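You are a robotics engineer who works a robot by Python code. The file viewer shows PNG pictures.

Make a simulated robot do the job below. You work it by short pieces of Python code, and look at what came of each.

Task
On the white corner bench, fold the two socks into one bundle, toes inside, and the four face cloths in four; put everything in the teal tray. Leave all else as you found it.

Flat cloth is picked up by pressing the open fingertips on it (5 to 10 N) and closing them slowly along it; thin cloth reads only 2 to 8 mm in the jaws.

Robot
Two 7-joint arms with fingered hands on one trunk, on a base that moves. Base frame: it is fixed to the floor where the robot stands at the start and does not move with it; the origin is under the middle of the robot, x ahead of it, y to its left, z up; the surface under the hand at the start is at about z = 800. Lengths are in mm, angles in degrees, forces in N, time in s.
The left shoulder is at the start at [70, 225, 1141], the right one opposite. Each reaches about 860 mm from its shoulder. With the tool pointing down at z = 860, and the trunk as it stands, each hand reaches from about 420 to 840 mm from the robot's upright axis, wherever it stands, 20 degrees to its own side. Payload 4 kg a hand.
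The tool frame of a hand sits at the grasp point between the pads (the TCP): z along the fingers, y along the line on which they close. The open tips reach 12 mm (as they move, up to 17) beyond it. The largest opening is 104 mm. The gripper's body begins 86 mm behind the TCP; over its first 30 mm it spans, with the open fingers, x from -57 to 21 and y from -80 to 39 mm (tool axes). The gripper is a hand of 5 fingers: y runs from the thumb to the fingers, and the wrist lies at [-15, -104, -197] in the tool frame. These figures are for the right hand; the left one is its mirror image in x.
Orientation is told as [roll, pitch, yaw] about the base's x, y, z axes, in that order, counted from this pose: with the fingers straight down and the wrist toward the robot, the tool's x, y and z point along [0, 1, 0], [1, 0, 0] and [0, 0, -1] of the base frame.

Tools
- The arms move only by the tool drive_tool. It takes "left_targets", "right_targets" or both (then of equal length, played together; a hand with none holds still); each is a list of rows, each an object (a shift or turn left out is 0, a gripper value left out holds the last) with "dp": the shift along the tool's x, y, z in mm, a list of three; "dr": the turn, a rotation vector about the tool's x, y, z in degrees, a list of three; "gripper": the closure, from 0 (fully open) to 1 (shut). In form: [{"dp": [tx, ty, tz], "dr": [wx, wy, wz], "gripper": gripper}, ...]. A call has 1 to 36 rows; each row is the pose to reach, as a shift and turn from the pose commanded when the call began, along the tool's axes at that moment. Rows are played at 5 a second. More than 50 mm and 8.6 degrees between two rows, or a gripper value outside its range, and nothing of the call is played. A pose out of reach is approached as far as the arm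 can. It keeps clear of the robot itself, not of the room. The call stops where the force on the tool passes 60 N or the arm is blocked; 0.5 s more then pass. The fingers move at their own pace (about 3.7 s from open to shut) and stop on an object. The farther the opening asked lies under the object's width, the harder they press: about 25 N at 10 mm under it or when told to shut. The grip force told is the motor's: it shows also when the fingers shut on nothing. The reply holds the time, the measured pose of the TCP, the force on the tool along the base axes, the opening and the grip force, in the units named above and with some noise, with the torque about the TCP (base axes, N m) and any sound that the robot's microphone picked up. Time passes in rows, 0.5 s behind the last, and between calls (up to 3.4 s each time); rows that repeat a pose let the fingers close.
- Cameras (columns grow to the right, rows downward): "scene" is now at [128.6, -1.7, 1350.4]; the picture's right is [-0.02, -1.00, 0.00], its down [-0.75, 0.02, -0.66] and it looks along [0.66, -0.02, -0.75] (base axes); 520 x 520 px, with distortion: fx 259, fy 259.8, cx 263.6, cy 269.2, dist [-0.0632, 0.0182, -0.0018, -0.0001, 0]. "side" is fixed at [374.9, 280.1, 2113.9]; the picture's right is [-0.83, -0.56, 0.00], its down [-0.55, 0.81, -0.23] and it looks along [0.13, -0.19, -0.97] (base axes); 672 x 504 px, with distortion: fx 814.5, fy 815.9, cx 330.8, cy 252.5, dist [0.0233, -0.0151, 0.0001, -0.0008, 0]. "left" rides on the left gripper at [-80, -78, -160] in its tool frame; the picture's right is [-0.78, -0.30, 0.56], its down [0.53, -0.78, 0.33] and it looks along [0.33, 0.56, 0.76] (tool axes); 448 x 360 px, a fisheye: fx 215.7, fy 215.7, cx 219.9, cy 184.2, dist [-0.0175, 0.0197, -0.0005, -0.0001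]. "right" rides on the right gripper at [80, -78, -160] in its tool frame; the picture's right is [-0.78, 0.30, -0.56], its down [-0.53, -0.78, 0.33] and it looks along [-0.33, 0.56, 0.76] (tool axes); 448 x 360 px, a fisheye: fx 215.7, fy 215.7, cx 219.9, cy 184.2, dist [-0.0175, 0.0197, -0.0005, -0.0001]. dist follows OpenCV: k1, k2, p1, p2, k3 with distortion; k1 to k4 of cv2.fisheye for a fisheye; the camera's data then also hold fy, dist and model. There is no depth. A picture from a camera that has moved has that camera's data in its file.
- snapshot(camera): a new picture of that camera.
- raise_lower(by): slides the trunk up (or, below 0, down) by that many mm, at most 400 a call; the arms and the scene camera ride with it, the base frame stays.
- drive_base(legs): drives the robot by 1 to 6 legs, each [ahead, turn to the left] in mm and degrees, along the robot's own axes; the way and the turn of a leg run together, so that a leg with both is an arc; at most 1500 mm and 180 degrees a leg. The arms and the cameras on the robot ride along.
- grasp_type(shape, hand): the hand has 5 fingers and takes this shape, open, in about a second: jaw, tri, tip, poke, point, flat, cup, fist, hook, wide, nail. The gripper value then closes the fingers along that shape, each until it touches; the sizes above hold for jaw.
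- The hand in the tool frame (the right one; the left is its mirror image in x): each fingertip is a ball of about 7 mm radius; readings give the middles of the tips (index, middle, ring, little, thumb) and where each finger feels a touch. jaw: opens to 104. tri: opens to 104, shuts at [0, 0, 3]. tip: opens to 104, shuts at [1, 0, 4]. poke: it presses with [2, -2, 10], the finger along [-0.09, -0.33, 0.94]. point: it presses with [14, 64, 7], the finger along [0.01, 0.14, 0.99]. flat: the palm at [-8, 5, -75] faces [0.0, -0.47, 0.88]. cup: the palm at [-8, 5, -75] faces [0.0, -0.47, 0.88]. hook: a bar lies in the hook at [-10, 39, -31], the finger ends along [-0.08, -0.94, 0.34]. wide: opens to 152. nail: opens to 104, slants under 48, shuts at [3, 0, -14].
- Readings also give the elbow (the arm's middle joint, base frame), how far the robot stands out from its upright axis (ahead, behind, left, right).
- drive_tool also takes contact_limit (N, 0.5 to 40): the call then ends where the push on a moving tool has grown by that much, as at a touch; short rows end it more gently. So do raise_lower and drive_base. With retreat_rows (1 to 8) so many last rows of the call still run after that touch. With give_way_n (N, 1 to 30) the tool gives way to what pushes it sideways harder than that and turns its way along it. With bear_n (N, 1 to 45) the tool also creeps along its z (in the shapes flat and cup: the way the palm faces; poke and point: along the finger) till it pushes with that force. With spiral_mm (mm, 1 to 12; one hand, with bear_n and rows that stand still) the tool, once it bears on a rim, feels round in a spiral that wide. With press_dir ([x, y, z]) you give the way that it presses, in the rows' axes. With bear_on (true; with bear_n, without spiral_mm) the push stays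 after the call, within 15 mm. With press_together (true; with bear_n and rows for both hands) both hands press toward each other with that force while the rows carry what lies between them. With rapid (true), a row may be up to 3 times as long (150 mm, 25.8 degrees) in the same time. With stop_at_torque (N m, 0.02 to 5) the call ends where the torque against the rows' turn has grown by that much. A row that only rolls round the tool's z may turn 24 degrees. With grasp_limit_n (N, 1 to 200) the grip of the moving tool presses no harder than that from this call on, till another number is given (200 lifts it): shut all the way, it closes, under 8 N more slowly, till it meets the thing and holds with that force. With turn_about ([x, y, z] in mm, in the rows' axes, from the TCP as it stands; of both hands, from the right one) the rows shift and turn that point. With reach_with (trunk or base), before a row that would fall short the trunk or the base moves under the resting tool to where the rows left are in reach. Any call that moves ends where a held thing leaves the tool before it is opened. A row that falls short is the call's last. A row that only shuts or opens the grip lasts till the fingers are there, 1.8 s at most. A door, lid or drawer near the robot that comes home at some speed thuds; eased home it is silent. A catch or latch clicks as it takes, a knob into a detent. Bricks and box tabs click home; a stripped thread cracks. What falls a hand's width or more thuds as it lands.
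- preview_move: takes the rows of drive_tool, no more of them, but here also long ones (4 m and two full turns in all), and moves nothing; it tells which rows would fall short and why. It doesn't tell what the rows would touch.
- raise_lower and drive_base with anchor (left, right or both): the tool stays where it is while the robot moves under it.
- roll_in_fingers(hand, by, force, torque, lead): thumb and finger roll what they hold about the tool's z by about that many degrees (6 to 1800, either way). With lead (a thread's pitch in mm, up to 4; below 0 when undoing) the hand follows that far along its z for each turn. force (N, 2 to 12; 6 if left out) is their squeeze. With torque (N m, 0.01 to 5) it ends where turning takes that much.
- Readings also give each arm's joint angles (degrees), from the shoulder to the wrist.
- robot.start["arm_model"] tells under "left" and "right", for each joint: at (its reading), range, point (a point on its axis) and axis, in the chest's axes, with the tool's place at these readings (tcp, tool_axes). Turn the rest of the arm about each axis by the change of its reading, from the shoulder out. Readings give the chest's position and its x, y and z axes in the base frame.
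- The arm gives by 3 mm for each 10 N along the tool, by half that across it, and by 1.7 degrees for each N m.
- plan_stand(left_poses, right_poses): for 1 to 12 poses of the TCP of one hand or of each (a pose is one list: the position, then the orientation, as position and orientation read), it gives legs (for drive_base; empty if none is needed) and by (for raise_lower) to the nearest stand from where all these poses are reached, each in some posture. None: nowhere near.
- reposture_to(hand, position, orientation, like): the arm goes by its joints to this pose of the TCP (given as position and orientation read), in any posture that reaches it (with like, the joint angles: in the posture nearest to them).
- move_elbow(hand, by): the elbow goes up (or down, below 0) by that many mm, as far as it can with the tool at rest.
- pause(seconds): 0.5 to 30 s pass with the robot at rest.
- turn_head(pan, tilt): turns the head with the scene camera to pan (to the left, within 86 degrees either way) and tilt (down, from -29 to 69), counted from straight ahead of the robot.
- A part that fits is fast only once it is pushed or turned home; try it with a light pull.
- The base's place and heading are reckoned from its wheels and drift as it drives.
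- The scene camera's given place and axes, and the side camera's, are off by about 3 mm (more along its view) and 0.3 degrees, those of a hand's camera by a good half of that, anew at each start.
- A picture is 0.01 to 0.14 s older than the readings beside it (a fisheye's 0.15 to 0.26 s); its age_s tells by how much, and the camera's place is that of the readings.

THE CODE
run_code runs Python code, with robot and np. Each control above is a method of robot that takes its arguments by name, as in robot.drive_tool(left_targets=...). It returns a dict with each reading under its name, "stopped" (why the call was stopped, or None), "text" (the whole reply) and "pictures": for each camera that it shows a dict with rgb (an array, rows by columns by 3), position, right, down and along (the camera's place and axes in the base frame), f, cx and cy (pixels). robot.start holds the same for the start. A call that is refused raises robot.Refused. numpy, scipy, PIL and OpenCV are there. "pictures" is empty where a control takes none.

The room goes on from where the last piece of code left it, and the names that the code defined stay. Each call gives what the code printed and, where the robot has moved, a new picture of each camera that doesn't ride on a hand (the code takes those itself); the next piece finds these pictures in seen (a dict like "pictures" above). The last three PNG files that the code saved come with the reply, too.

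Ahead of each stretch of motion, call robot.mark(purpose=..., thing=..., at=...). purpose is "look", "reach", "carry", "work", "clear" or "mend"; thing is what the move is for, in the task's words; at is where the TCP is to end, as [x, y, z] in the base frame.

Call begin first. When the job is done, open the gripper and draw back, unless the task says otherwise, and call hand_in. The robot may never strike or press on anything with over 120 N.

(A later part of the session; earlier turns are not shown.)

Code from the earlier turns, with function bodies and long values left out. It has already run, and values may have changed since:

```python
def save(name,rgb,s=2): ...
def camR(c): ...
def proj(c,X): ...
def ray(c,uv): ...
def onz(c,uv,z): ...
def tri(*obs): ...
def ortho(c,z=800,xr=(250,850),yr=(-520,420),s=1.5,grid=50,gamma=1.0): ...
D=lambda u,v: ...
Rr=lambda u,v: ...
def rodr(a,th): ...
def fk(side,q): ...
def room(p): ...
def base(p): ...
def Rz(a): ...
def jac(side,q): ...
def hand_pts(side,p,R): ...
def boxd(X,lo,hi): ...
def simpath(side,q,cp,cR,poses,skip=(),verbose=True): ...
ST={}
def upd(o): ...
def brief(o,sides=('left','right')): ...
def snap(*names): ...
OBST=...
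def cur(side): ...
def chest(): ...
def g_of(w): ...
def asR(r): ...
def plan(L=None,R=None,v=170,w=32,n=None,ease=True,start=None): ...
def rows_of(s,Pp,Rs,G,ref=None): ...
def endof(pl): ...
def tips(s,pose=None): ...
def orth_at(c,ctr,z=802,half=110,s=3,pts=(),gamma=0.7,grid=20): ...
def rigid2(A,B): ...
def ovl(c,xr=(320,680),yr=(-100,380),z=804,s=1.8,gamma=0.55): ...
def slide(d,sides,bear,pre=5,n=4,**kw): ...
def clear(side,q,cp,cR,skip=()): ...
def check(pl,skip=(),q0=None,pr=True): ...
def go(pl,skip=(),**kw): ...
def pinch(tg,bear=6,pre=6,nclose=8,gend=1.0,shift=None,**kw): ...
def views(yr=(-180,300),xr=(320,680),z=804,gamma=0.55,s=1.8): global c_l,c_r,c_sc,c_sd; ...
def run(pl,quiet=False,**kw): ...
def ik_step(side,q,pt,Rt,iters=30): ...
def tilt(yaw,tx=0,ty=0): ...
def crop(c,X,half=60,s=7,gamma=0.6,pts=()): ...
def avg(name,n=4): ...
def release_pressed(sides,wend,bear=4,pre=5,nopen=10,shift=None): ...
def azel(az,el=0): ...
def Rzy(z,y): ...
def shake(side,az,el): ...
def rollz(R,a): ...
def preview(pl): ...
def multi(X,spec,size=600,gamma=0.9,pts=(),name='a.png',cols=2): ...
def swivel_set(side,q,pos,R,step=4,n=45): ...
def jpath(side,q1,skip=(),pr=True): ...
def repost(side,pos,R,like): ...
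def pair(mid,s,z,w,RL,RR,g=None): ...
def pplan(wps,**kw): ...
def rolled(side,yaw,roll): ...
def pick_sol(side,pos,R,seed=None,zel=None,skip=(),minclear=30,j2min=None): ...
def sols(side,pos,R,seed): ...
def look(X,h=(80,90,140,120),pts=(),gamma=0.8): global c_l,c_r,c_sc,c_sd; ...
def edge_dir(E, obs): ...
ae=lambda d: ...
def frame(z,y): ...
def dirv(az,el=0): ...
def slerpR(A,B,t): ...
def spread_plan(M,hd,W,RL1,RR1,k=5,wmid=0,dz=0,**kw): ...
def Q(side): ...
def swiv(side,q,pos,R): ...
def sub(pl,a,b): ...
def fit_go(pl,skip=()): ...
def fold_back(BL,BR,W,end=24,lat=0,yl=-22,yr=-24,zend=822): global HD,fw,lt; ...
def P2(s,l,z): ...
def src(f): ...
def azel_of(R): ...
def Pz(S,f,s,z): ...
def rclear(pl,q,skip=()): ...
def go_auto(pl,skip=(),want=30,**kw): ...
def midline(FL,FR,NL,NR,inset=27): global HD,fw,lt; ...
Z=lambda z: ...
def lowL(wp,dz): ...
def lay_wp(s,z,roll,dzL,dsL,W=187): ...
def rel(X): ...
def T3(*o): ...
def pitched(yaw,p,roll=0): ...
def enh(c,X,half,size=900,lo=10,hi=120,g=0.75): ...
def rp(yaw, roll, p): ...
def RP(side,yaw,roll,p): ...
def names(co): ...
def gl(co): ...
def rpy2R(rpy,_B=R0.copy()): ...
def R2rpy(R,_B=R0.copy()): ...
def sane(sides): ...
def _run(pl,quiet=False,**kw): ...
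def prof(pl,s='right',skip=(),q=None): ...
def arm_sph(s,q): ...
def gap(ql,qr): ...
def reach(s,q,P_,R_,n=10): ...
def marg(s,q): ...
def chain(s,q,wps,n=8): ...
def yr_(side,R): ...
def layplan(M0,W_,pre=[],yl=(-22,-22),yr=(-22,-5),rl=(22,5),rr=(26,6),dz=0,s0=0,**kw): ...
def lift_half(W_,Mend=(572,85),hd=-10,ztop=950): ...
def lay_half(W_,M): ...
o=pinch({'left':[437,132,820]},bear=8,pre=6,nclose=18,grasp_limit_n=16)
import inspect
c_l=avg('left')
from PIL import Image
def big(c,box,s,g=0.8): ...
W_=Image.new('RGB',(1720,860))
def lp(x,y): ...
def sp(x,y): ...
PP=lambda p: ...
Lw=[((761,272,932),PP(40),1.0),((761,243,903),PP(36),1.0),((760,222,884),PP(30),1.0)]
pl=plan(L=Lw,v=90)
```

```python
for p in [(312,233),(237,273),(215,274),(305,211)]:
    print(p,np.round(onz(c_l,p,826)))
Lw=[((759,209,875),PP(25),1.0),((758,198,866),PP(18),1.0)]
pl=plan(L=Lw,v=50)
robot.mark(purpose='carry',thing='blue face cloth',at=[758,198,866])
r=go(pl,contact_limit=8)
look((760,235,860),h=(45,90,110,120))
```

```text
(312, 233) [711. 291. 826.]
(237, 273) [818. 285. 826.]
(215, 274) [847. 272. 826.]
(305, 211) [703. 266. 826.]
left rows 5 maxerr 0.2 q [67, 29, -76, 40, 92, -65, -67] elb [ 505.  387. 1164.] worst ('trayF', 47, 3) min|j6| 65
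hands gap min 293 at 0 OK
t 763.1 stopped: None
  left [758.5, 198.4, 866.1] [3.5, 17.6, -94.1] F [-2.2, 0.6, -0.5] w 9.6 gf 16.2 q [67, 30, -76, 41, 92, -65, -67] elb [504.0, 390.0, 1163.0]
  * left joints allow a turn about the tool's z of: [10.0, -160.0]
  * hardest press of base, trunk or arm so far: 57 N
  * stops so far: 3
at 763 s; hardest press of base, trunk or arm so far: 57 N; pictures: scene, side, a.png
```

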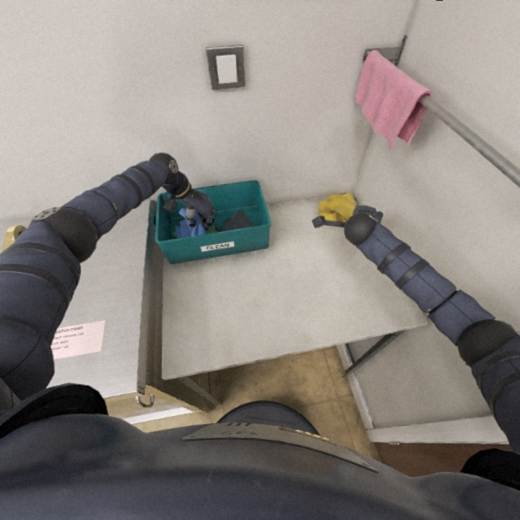

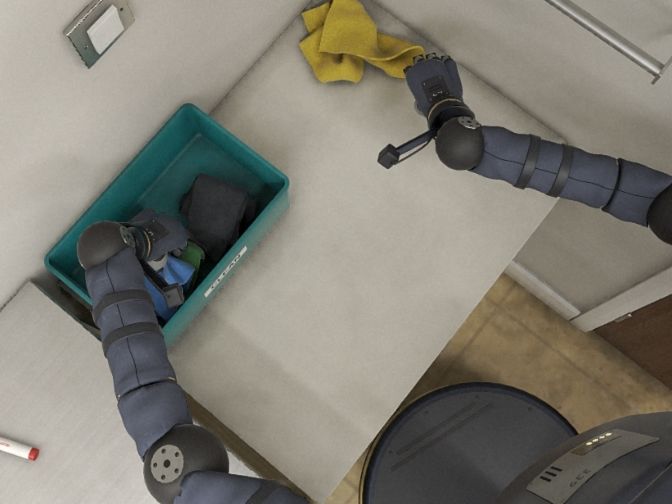

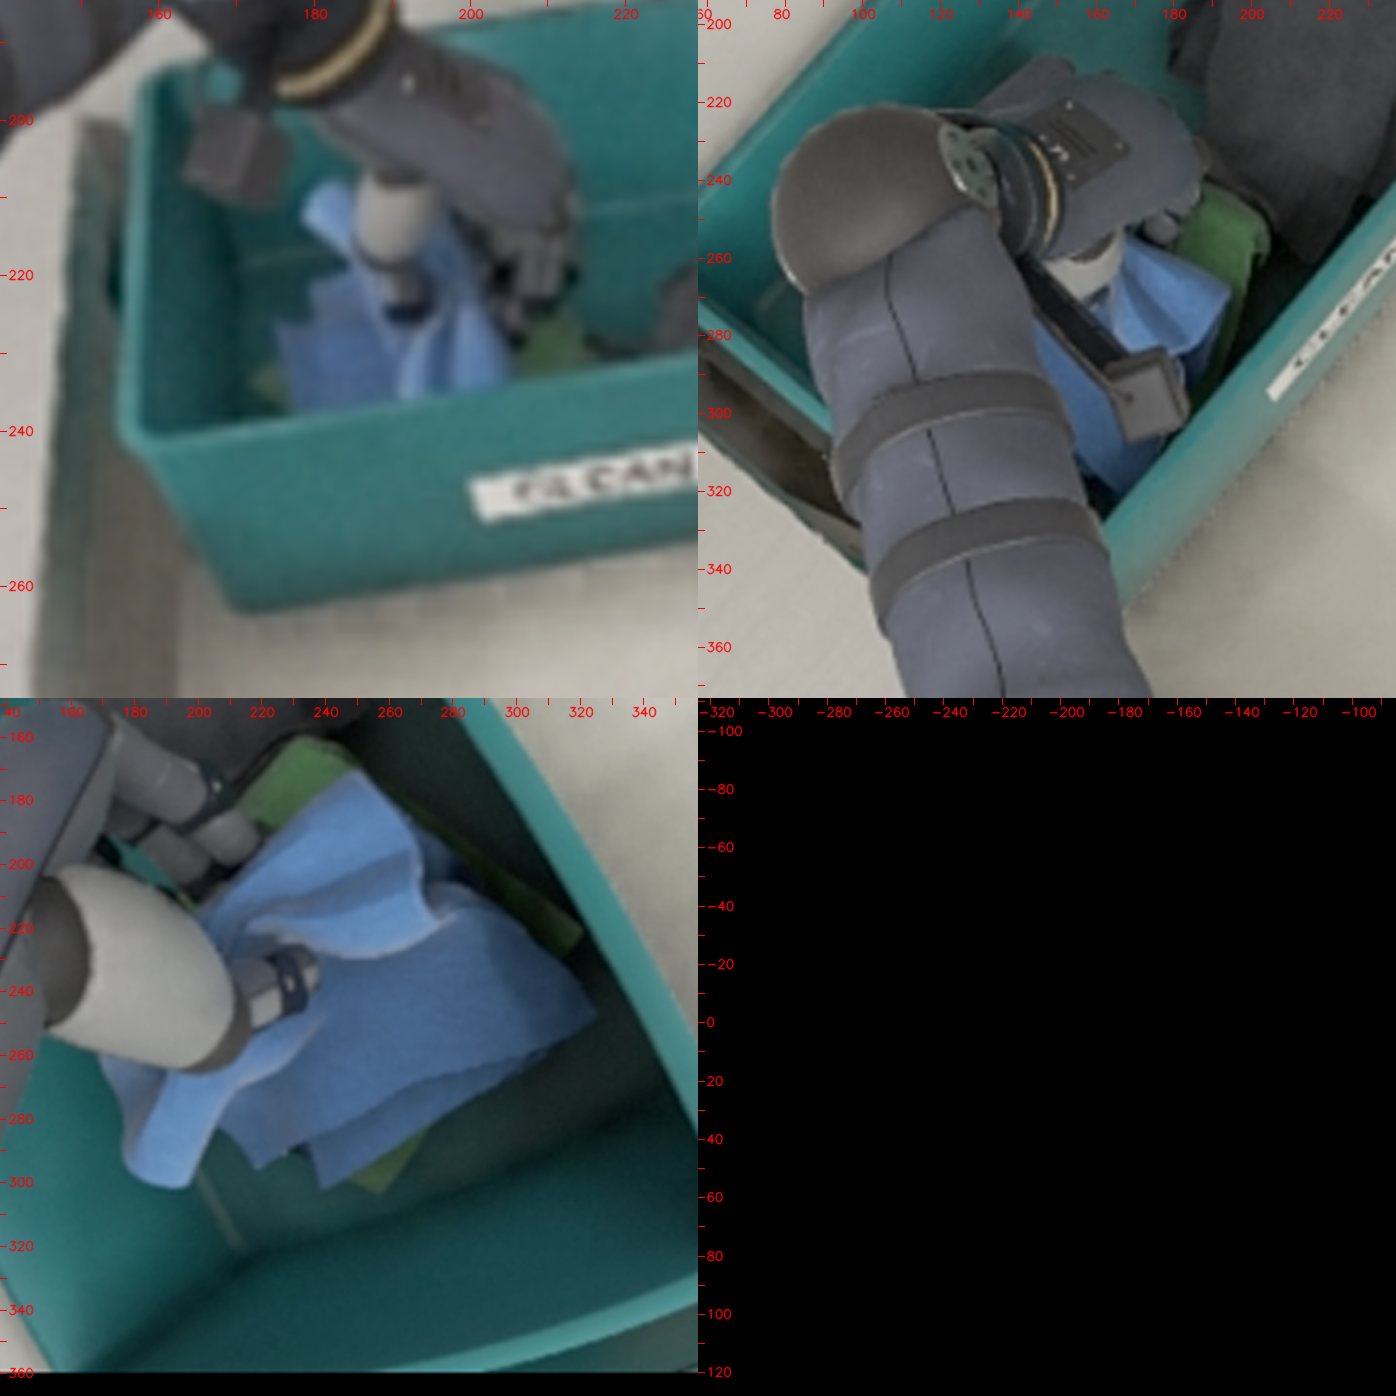

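```python
def rel_rows(side,seq):
    # seq: list of (pos,R,width) rows given explicitly
    P0,Rc=cur(side)
    return [(np.array(p,float),R,g_of(w)) for p,R,w in seq]
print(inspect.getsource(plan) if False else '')
Lw=[((757,182,867),PP(17),g_of(34)),((755,163,870),PP(15),g_of(56))]
pl=plan(L=Lw,n=9,ease=False)
robot.mark(purpose='clear',thing='blue face cloth',at=[755,163,870])
r=go(pl)
look((760,215,860),h=(45,90,110,120))
```

```text
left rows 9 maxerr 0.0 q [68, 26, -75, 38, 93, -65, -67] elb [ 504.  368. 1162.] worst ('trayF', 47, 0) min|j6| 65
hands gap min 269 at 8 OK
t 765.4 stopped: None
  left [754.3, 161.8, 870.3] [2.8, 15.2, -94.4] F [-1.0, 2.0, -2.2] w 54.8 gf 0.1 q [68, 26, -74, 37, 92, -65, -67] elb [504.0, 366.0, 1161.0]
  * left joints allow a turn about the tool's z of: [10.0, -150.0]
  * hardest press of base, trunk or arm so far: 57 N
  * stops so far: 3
at 766 s; hardest press of base, trunk or arm so far: 57 N; pictures: scene, side, a.png
```

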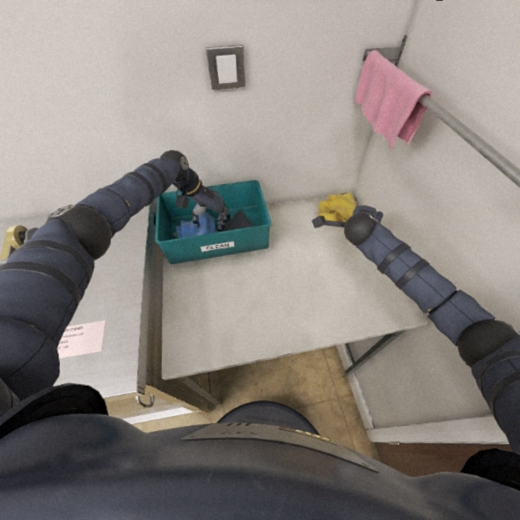

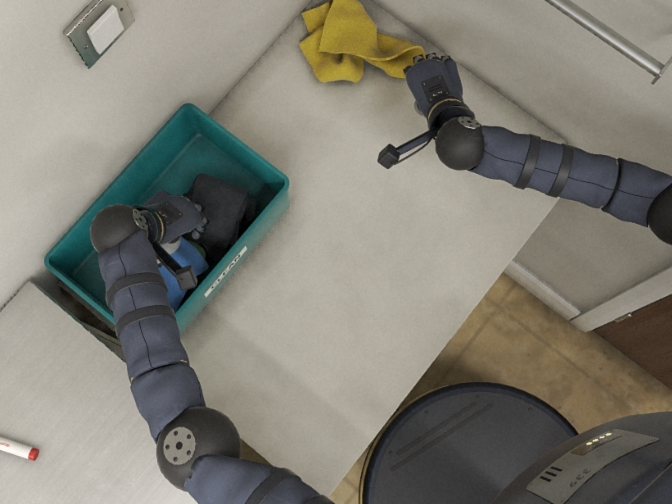

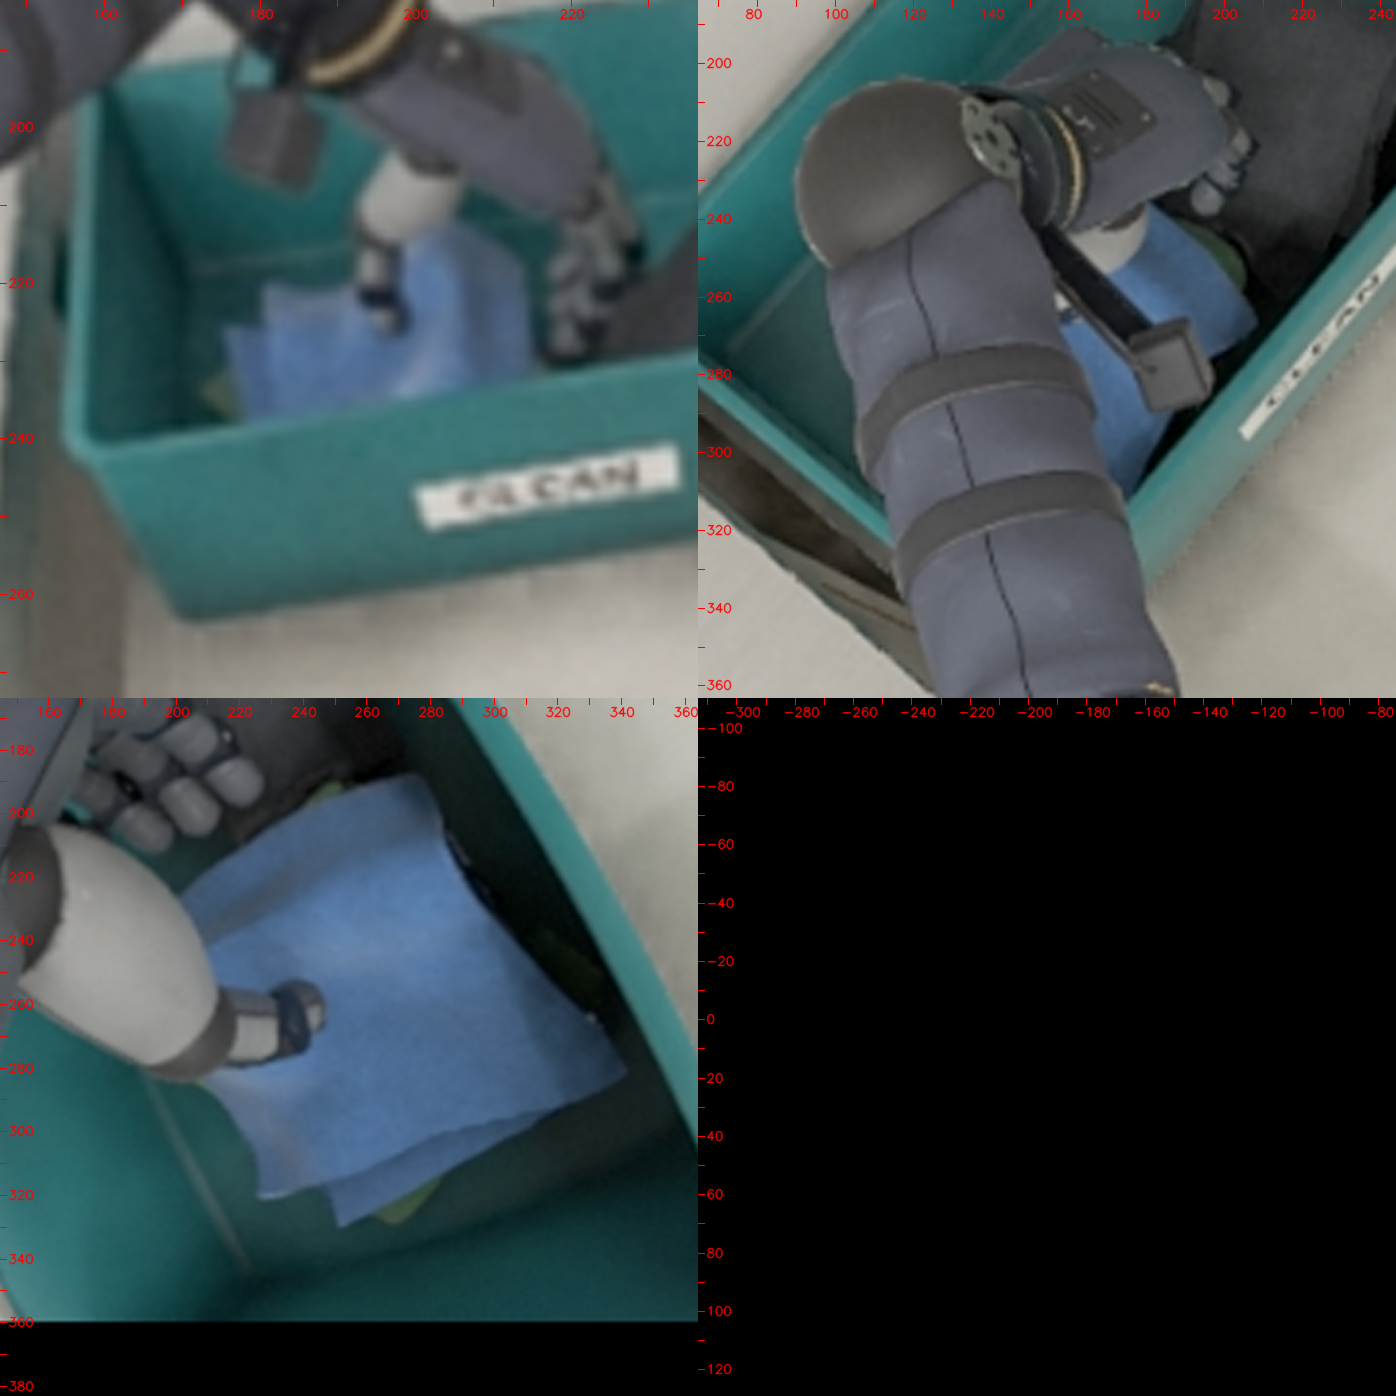

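```python
c_r=avg('right'); c_sd=avg('side'); c_sc=avg('scene')
a=big(c_r,(100,60,380,300),3.3)
o=ortho(c_sd,810,(540,880),(-420,-170),2.6,0.7)
o=Image.fromarray(o) if isinstance(o,np.ndarray) else o
print(o.size)
W_=Image.new('RGB',(a.width+o.width,max(a.height,o.height))); W_.paste(a,(0,0)); W_.paste(o,(a.width,0)); W_.save('a.png')
```

```text
Traceback (most recent call last):
  File "code346", line 3, in <module>
    o=ortho(c_sd,810,(540,880),(-420,-170),2.6,0.7)
  File "code2", line 47, in ortho
    for x in range(int(np.ceil(xr[0]/grid)*grid),int(xr[1])+1,grid):
             ~~~~~^^^^^^^^^^^^^^^^^^^^^^^^^^^^^^^^^^^^^^^^^^^^^^^^^
TypeError: 'float' object cannot be interpreted as an integer
at 766 s; hardest press of base, trunk or arm so far: 57 N; pictures: none, as the robot has not moved
```

```python
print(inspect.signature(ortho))
o=ortho(c_sd,810,(540,880),(-420,-170),s=2.6,gamma=0.7)
o=Image.fromarray(o) if isinstance(o,np.ndarray) else o
print(o.size)
W_=Image.new('RGB',(a.width+o.width,max(a.height,o.height))); W_.paste(a,(0,0)); W_.paste(o,(a.width,0)); W_.save('a.png')
```

```text
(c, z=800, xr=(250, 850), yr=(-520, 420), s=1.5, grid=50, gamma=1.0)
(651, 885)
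at 766 s; hardest press of base, trunk or arm so far: 57 N; pictures: a.png
```

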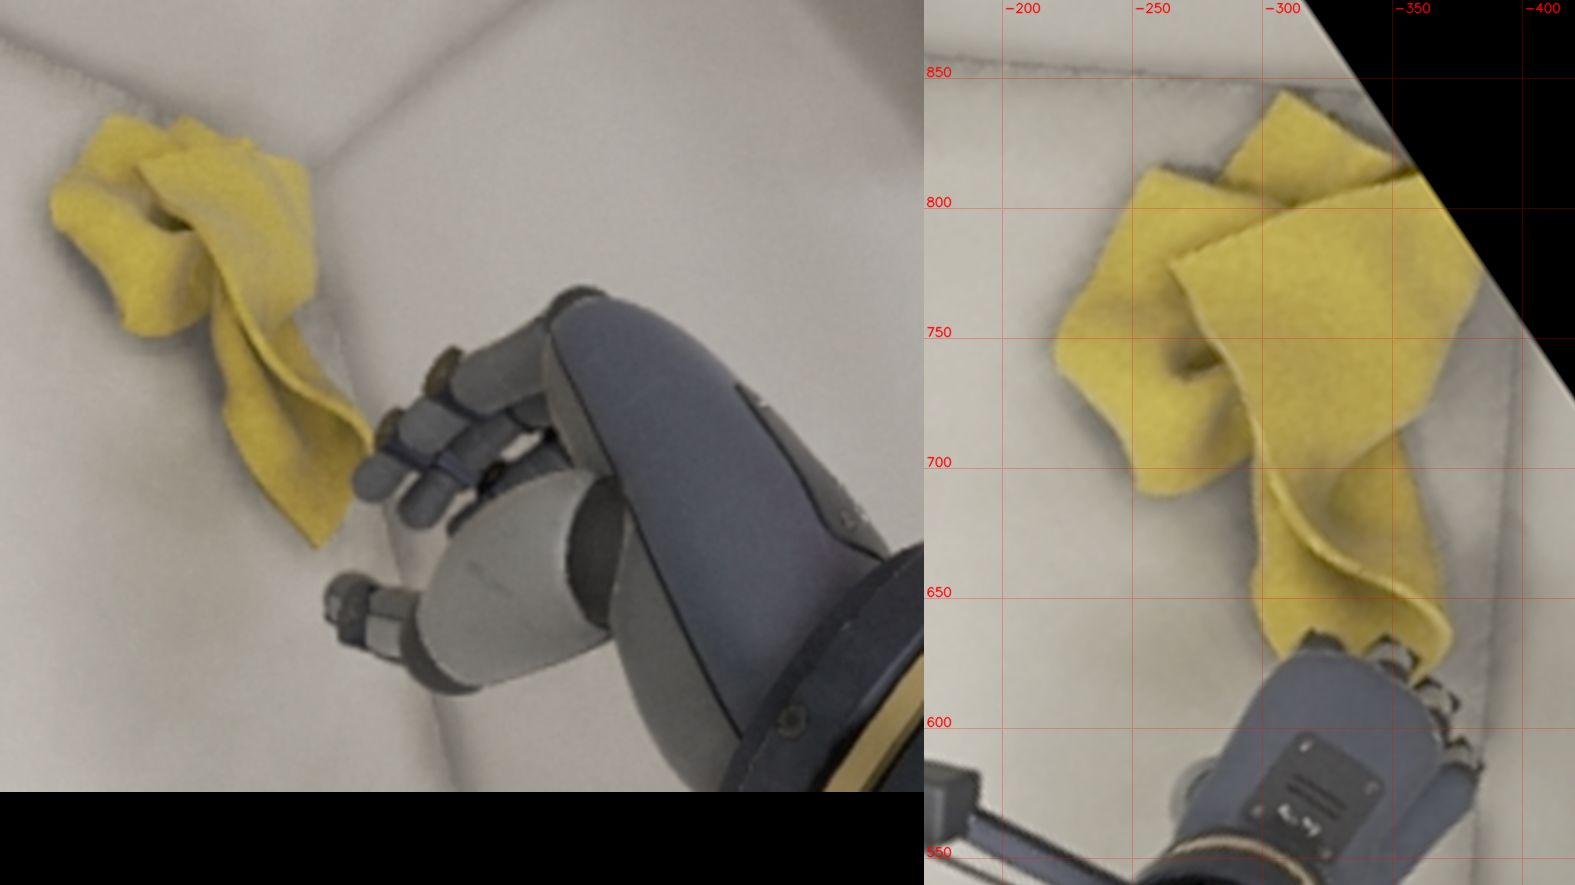

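```python
import dis
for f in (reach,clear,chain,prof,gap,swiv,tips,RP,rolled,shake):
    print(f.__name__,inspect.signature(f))
print(ST.keys() if isinstance(ST,dict) else type(ST))
print(OBST.keys())
def rp(x,y): return (100+x/3.3,60+y/3.3)
for nm,p in [('A',(317,547)),('edgeL1',(262,490)),('edgeL2',(224,412)),('edgeR',(352,495)),('patch',(300,480))]:
    print(nm,np.round(onz(c_r,rp(*p),803)))
print(tips('right'))
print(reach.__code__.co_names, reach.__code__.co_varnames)
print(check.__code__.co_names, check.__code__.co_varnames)
```

```text
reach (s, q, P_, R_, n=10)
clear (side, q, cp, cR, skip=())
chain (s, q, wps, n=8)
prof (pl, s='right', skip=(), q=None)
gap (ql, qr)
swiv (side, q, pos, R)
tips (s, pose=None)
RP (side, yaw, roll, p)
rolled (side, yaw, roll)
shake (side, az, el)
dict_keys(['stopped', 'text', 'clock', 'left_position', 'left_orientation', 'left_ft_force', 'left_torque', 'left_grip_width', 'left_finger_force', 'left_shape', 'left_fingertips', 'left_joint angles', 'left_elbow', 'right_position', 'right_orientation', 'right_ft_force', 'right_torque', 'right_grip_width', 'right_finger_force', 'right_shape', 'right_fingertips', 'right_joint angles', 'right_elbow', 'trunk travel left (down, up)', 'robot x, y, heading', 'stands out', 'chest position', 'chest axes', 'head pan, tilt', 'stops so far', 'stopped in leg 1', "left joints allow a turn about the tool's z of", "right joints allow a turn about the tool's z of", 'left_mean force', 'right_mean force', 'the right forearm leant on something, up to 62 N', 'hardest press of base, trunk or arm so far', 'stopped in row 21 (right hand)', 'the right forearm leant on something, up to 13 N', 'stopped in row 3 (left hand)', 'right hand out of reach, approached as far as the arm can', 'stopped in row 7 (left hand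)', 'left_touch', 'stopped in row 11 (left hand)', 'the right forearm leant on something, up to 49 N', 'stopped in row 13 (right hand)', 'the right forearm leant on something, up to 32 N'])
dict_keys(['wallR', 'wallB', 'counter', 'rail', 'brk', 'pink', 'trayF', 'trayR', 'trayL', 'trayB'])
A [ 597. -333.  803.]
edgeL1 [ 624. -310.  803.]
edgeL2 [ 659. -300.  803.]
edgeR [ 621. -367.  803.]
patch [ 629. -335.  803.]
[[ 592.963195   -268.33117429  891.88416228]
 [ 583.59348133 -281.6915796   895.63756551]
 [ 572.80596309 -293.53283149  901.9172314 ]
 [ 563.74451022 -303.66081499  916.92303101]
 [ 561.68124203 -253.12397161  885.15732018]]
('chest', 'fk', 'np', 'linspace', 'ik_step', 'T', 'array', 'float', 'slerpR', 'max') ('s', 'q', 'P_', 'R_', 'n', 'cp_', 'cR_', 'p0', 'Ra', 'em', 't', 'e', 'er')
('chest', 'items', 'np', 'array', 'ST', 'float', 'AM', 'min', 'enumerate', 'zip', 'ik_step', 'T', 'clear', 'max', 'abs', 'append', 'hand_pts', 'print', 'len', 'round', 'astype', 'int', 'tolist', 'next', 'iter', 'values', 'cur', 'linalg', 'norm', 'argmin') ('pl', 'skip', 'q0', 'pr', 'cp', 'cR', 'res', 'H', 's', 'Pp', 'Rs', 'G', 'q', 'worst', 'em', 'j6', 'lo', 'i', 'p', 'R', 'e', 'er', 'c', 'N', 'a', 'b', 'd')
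at 766 s; hardest press of base, trunk or arm so far: 57 N; pictures: none, as the robot has not moved
```

```python
cp_,cR_=chest()
qr=np.array(ST['right_joint angles'],float)
print(clear('right',qr,cp_,cR_))
print(reach('right',qr,np.array([600,-290,830.]),RP('right',-35,-10,15)))
tl=np.array([[6,17,4],[-11,17,4],[-27,18,0],[-42,19,-13],[0,-18,3]],float)
```

```text
('wallR', 23, array([ 164., -244., 1058.]))
(array([ 44.59078677,  19.0064823 , -56.94604997,  61.56275515,
        -4.61970277, -56.43994169,  62.20883856]), np.float64(0.1748836579317574))
at 766 s; hardest press of base, trunk or arm so far: 57 N; pictures: none, as the robot has not moved
```

```python
res=[]
C=np.array([632,-320,809.])
for yaw in (-20,-30,-40,-50,-60):
  for roll in (-25,-18,-10,0):
    for p in (0,8,15,25):
        R_=RP('right',yaw,roll,p)
        T_=tl@R_.T
        i=np.argmin(T_[:,2]); P_=C-T_[i]
        q,e=reach('right',qr,P_,R_)
        c=clear('right',q,cp_,cR_)
        if e<1.5: res.append((c[1],yaw,roll,p,int(i),np.round(P_),c[0],np.round(c[2]),np.round(q),np.round(T_[:,2]-T_[i,2])))
res.sort(key=lambda t:-t[0])
for t in res[:22]: print(t)
```

```text
(30, -60, 0, 0, 1, array([ 633., -300.,  813.]), 'wallR', array([ 287., -146., 1123.]), array([ 61.,  -1., -47.,  15.,   6., -51.,  66.]), array([ 0.,  0.,  4., 17.,  1.]))
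(28, -20, -25, 25, 4, array([ 647., -324.,  819.]), 'wallR', array([ 223., -191., 1067.]), array([ 49.,  11., -64.,  39., -26., -40.,  71.]), array([12., 18., 28., 45.,  0.]))
(27, -50, 0, 0, 1, array([ 629., -300.,  813.]), 'wallR', array([ 257., -178., 1098.]), array([ 56.,   6., -49.,  30.,  12., -52.,  57.]), array([ 0.,  0.,  4., 17.,  1.]))
(26, -20, -25, 0, 0, array([ 615., -318.,  815.]), 'wallR', array([ 246., -195., 1096.]), array([ 56.,  10., -62.,  37.,  12., -50.,  31.]), array([ 0.,  7., 18., 36.,  3.]))
(26, -30, -25, 0, 0, array([ 615., -315.,  815.]), 'wallR', array([ 270., -163., 1107.]), array([ 58.,   4., -60.,  25.,   7., -53.,  39.]), array([ 0.,  7., 18., 36.,  3.]))
(26, -30, -25, 25, 4, array([ 646., -326.,  819.]), 'wallR', array([ 252., -158., 1078.]), array([ 52.,   4., -65.,  28., -26., -46.,  76.]), array([12., 18., 28., 45.,  0.]))
(25, -20, -25, 15, 4, array([ 648., -325.,  816.]), 'wallR', array([ 246., -182., 1086.]), array([ 54.,   8., -64.,  32.,  -8., -39.,  53.]), array([ 6., 13., 23., 41.,  0.]))
(25, -40, 0, 0, 1, array([ 626., -301.,  813.]), 'wallR', array([ 240., -197., 1091.]), array([ 54.,  11., -50.,  36.,  19., -49.,  46.]), array([ 0.,  0.,  4., 17.,  1.]))
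(24, -30, 0, 0, 1, array([ 623., -302.,  813.]), 'wallR', array([ 229., -212., 1090.]), array([ 54.,  14., -52.,  39.,  28., -45.,  33.]), array([ 0.,  0.,  4., 17.,  1.]))
(23, -20, -25, 8, 4, array([ 649., -325.,  814.]), 'wallR', array([ 272., -161., 1107.]), array([ 58.,   3., -63.,  20.,   3., -37.,  40.]), array([ 1.,  9., 19., 37.,  0.]))
(23, -20, 0, 0, 1, array([ 620., -304.,  813.]), 'wallR', array([ 223., -224., 1095.]), array([ 54.,  16., -55.,  38.,  40., -41.,  18.]), array([ 0.,  0.,  4., 17.,  1.]))
(22, -20, -18, 25, 4, array([ 647., -324.,  819.]), 'wallR', array([ 209., -206., 1064.]), array([ 48.,  15., -61.,  43., -21., -34.,  69.]), array([12., 17., 25., 41.,  0.]))
(21, -30, -25, 15, 4, array([ 647., -327.,  816.]), 'wallR', array([ 280., -138., 1106.]), array([ 58.,  -1., -63.,  15., -12., -41.,  61.]), array([ 6., 13., 23., 41.,  0.]))
(21, -40, -18, 0, 0, array([ 616., -312.,  815.]), 'wallR', array([ 281., -153., 1117.]), array([ 60.,   1., -56.,  19.,   8., -53.,  46.]), array([ 0.,  5., 14., 31.,  3.]))
(20, -20, -18, 0, 0, array([ 614., -318.,  815.]), 'wallR', array([ 236., -208., 1095.]), array([ 55.,  13., -60.,  39.,  19., -48.,  28.]), array([ 0.,  5., 14., 31.,  3.]))
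(20, -30, -18, 0, 0, array([ 615., -315.,  815.]), 'wallR', array([ 254., -186., 1100.]), array([ 56.,   8., -58.,  33.,  13., -52.,  38.]), array([ 0.,  5., 14., 31.,  3.]))
(20, -30, -18, 25, 4, array([ 646., -327.,  819.]), 'wallR', array([ 230., -184., 1069.]), array([ 50.,  10., -62.,  37., -23., -42.,  75.]), array([12., 17., 25., 41.,  0.]))
(19, -20, -18, 15, 4, array([ 648., -325.,  816.]), 'wallR', array([ 233., -199., 1084.]), array([ 53.,  12., -61.,  36.,  -1., -35.,  49.]), array([ 6., 11., 20., 37.,  0.]))
(19, -40, -18, 25, 4, array([ 644., -329.,  819.]), 'wallR', array([ 262., -148., 1085.]), array([ 54.,   2., -62.,  23., -24., -47.,  81.]), array([12., 17., 25., 41.,  0.]))
(19, -50, -10, 0, 0, array([ 617., -310.,  814.]), 'wallR', array([ 279., -157., 1116.]), array([ 59.,   2., -51.,  20.,   8., -54.,  55.]), array([ 0.,  3., 10., 25.,  2.]))
(18, -20, -18, 8, 4, array([ 649., -325.,  814.]), 'wallR', array([ 258., -183., 1102.]), array([ 57.,   8., -61.,  26.,  11., -35.,  35.]), array([ 2.,  7., 16., 33.,  0.]))
(16, -20, -10, 25, 4, array([ 646., -325.,  819.]), 'wallR', array([ 196., -219., 1063.]), array([ 47.,  18., -58.,  45., -15., -26.,  65.]), array([13., 16., 22., 37.,  0.]))
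at 766 s; hardest press of base, trunk or arm so far: 57 N; pictures: none, as the robot has not moved
```

```python
RD=RP('right',-48,0,-3)
Lw=[((752,145,905),PP(15),g_of(60)),((738,135,985),PP(15),g_of(60)),((640,105,1005),rolled('left',-82,6),g_of(52)),((530,60,935),rolled('left',-66,6),g_of(46))]
Rw=[((608,-286,868),RP('right',-43,-4,4),g_of(20)),((629,-302,836),RD,g_of(20)),((631,-304,820),RD,g_of(20))]
pl=plan(L=Lw,R=Rw,v=170)
print(check(pl)['ok'])
```

```text
Traceback (most recent call last):
  File "code351", line 4, in <module>
    pl=plan(L=Lw,R=Rw,v=170)
  File "code11", line 26, in plan
    assert len(wp)==m
           ^^^^^^^^^^
AssertionError
at 766 s; hardest press of base, trunk or arm so far: 57 N; pictures: none, as the robot has not moved
```

```python
Rw=[((586,-271,885),RP('right',-38,-8,11),g_of(20)),((605,-285,868),RP('right',-43,-4,4),g_of(20)),((627,-301,838),RD,g_of(20)),((631,-304,820),RD,g_of(20))]
pl=plan(L=Lw,R=Rw,v=170)
print(check(pl)['ok']); prof(pl,'right'); prof(pl,'left')
```

```text
left rows 13 maxerr 0.1 q [60, 45, -78, 108, 57, -51, 26] elb [ 480.  477. 1152.] worst ('trayF', 51, 0) min|j6| 51
right rows 13 maxerr 0.2 q [58, 5, -48, 25, 17, -51, 50] elb [ 267. -177. 1112.] worst ('wallR', 21, 11) min|j6| 51
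hands gap min 203 at 12 OK
True
[('wallR', 23), ('wallR', 25), ('wallR', 29), ('wallR', 36), ('wallR', 43), ('wallR', 39), ('wallR', 33), ('wallR', 27), ('wallR', 24), ('wallR', 23), ('wallR', 22), ('wallR', 22), ('wallR', 21), ('wallR', 21)]
[('trayF', 47), ('trayF', 51), ('trayF', 57), ('trayF', 57), ('trayF', 71), ('trayF', 78), ('trayF', 78), ('trayF', 82), ('trayF', 85), ('trayF', 82), ('trayF', 78), ('trayF', 77), ('trayF', 76), ('trayF', 77)]
at 766 s; hardest press of base, trunk or arm so far: 57 N; pictures: none, as the robot has not moved
```

```python
robot.mark(purpose='reach',thing='yellow face cloth',at=[631,-304,820])
r=go(pl)
look((640,-315,810),h=(50,90,140,110))
o=ortho(c_sd,850,(660,900),(-40,330),s=2.5,gamma=0.6); (Image.fromarray(o) if isinstance(o,np.ndarray) else o).save('o1.png')
```

```text
left rows 13 maxerr 0.1 q [60, 45, -78, 108, 57, -51, 26] elb [ 480.  477. 1152.] worst ('trayF', 51, 0) min|j6| 51
right rows 13 maxerr 0.2 q [58, 5, -48, 25, 17, -51, 50] elb [ 267. -177. 1112.] worst ('wallR', 21, 11) min|j6| 51
hands gap min 203 at 12 OK
t 768.6 stopped: None
  left [530.4, 59.9, 934.3] [-5.7, -0.1, -65.9] F [1.0, 1.8, -0.3] w 44.8 gf 0.0 q [62, 45, -81, 108, 57, -50, 27] elb [483.0, 477.0, 1158.0]
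  right [630.7, -304.0, 819.9] [0.0, 3.0, -47.7] F [-0.4, -0.8, -0.1] w 20.0 gf 0.0 q [58, 6, -47, 26, 16, -51, 49] elb [266.0, -177.0, 1110.0]
  * left joints allow a turn about the tool's z of: [180.0, -150.0]
  * right joints allow a turn about the tool's z of: [10.0, -30.0]
  * hardest press of base, trunk or arm so far: 57 N
  * stops so far: 3
at 769 s; hardest press of base, trunk or arm so far: 57 N; pictures: scene, side, a.png, o1.png
```

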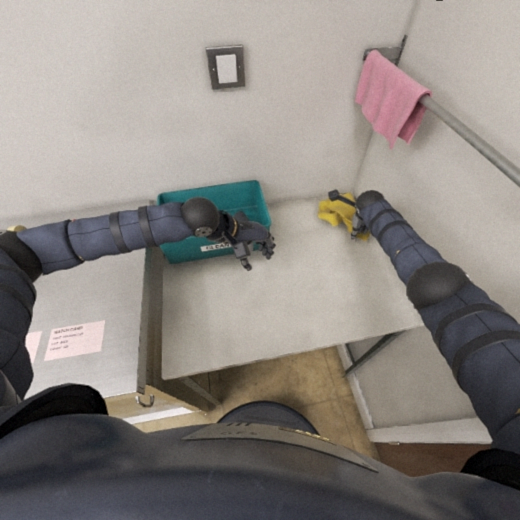

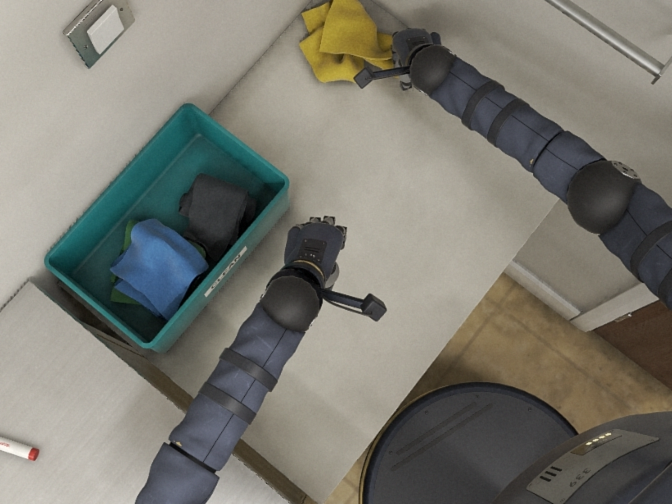

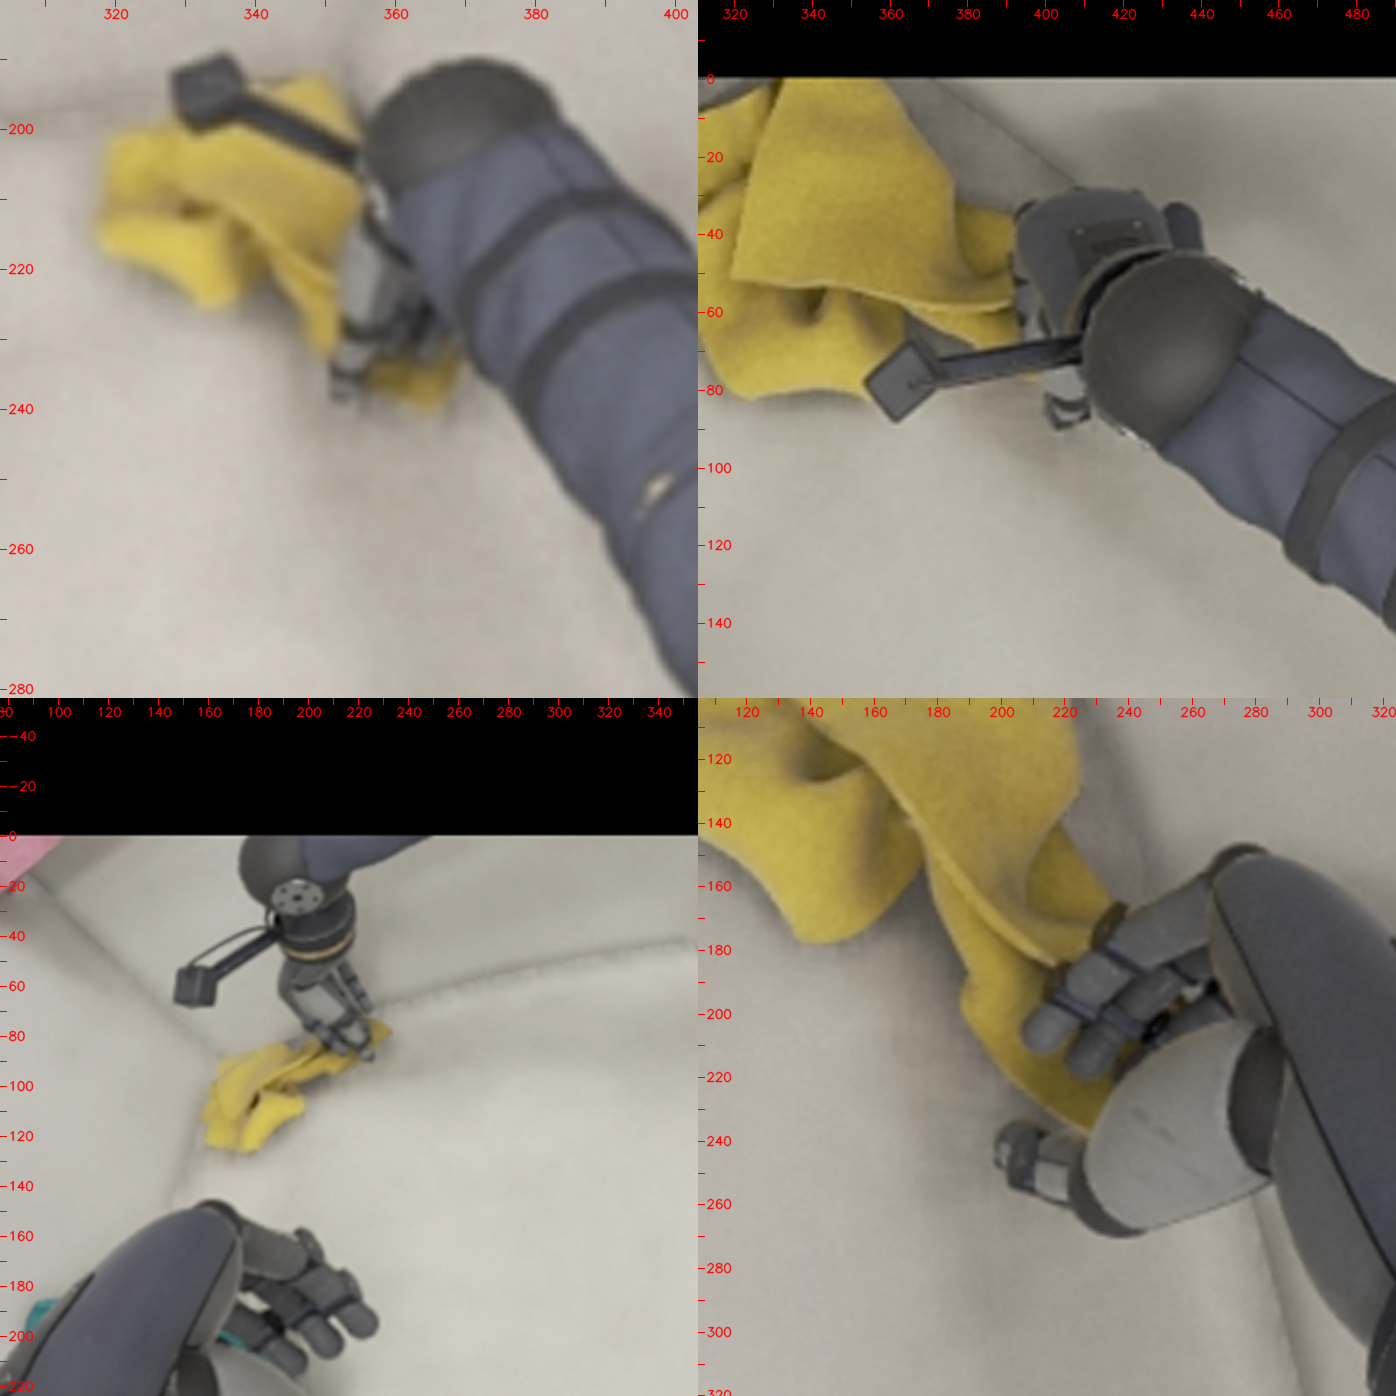

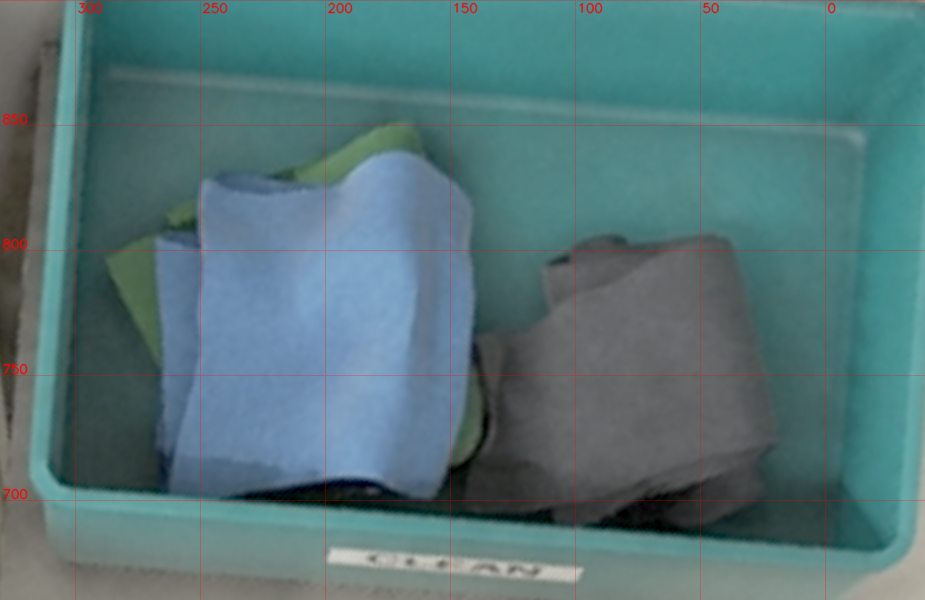

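```python
RD2=RP('right',-30,0,-3)
P0,_=cur('right')
for endp in [(520,-160),(500,-150),(490,-130)]:
    Rw=[((P0[0]-32,-255,819),RP('right',-43,0,-3),g_of(20)),((endp[0],endp[1],819),RD2,g_of(20))]
    pl=plan(R=Rw,v=90)
    check(pl)
print(pl['right'][0].shape if isinstance(pl['right'][0],np.ndarray) else type(pl['right'][0]), pl.keys())
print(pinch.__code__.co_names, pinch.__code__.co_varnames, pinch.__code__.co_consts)
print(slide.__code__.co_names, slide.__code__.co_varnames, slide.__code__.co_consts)
```

```text
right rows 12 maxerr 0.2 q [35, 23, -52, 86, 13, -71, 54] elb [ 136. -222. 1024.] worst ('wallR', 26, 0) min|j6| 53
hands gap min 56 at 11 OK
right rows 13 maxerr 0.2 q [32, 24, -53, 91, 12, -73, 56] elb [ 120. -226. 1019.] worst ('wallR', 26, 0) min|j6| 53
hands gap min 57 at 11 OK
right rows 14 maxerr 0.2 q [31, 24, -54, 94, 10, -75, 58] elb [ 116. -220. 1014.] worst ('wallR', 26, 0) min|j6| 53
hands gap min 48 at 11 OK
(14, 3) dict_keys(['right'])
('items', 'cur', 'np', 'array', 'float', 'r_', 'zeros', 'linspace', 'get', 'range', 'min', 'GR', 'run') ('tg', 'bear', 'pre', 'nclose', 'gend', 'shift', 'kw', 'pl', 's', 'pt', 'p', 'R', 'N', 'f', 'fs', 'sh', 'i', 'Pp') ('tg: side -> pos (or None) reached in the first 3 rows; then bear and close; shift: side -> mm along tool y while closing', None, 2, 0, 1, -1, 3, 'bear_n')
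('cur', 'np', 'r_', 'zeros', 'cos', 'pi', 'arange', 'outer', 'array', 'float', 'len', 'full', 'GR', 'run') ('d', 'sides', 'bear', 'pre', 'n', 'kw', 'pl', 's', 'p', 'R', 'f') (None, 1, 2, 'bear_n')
at 769 s; hardest press of base, trunk or arm so far: 57 N; pictures: none, as the robot has not moved
```

```python
Rw=[((598,-258,819),RP('right',-43,0,-3),g_of(20)),((505,-160,819),RD2,g_of(20))]
pl=plan(R=Rw,v=80)
check(pl)
Pp,Rs,G=pl['right']
P0,Rc=cur('right')
pre=6
pl2={'right':(np.r_[np.repeat(P0[None],pre,0),Pp],[Rc]*pre+list(Rs),np.r_[np.full(pre,G[0]),G])}
pl2['right'][0][:,2]=P0[2]
pl2['right'][0][1:,2]=P0[2]-3
print(len(pl2['right'][0]))
robot.mark(purpose='work',thing='yellow face cloth',at=[505,-160,813])
r=run(pl2,bear_n=4.5)
look((540,-190,810),h=(60,120,140,140))
```

```text
right rows 14 maxerr 0.1 q [33, 24, -52, 89, 13, -72, 55] elb [ 123. -228. 1022.] worst ('wallR', 25, 0) min|j6| 53
hands gap min 63 at 13 OK
20
t 773.1 stopped: None
  right [506.5, -159.8, 814.6] [0.1, 2.6, -30.3] F [1.9, -2.7, 2.9] w 19.6 gf 0.0 q [32, 23, -50, 88, 11, -72, 54] elb [121.0, -220.0, 1016.0]
  * right joints allow a turn about the tool's z of: [110.0, -130.0]
  * hardest press of base, trunk or arm so far: 57 N
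  * stops so far: 3
at 773 s; hardest press of base, trunk or arm so far: 57 N; pictures: scene, side, a.png
```

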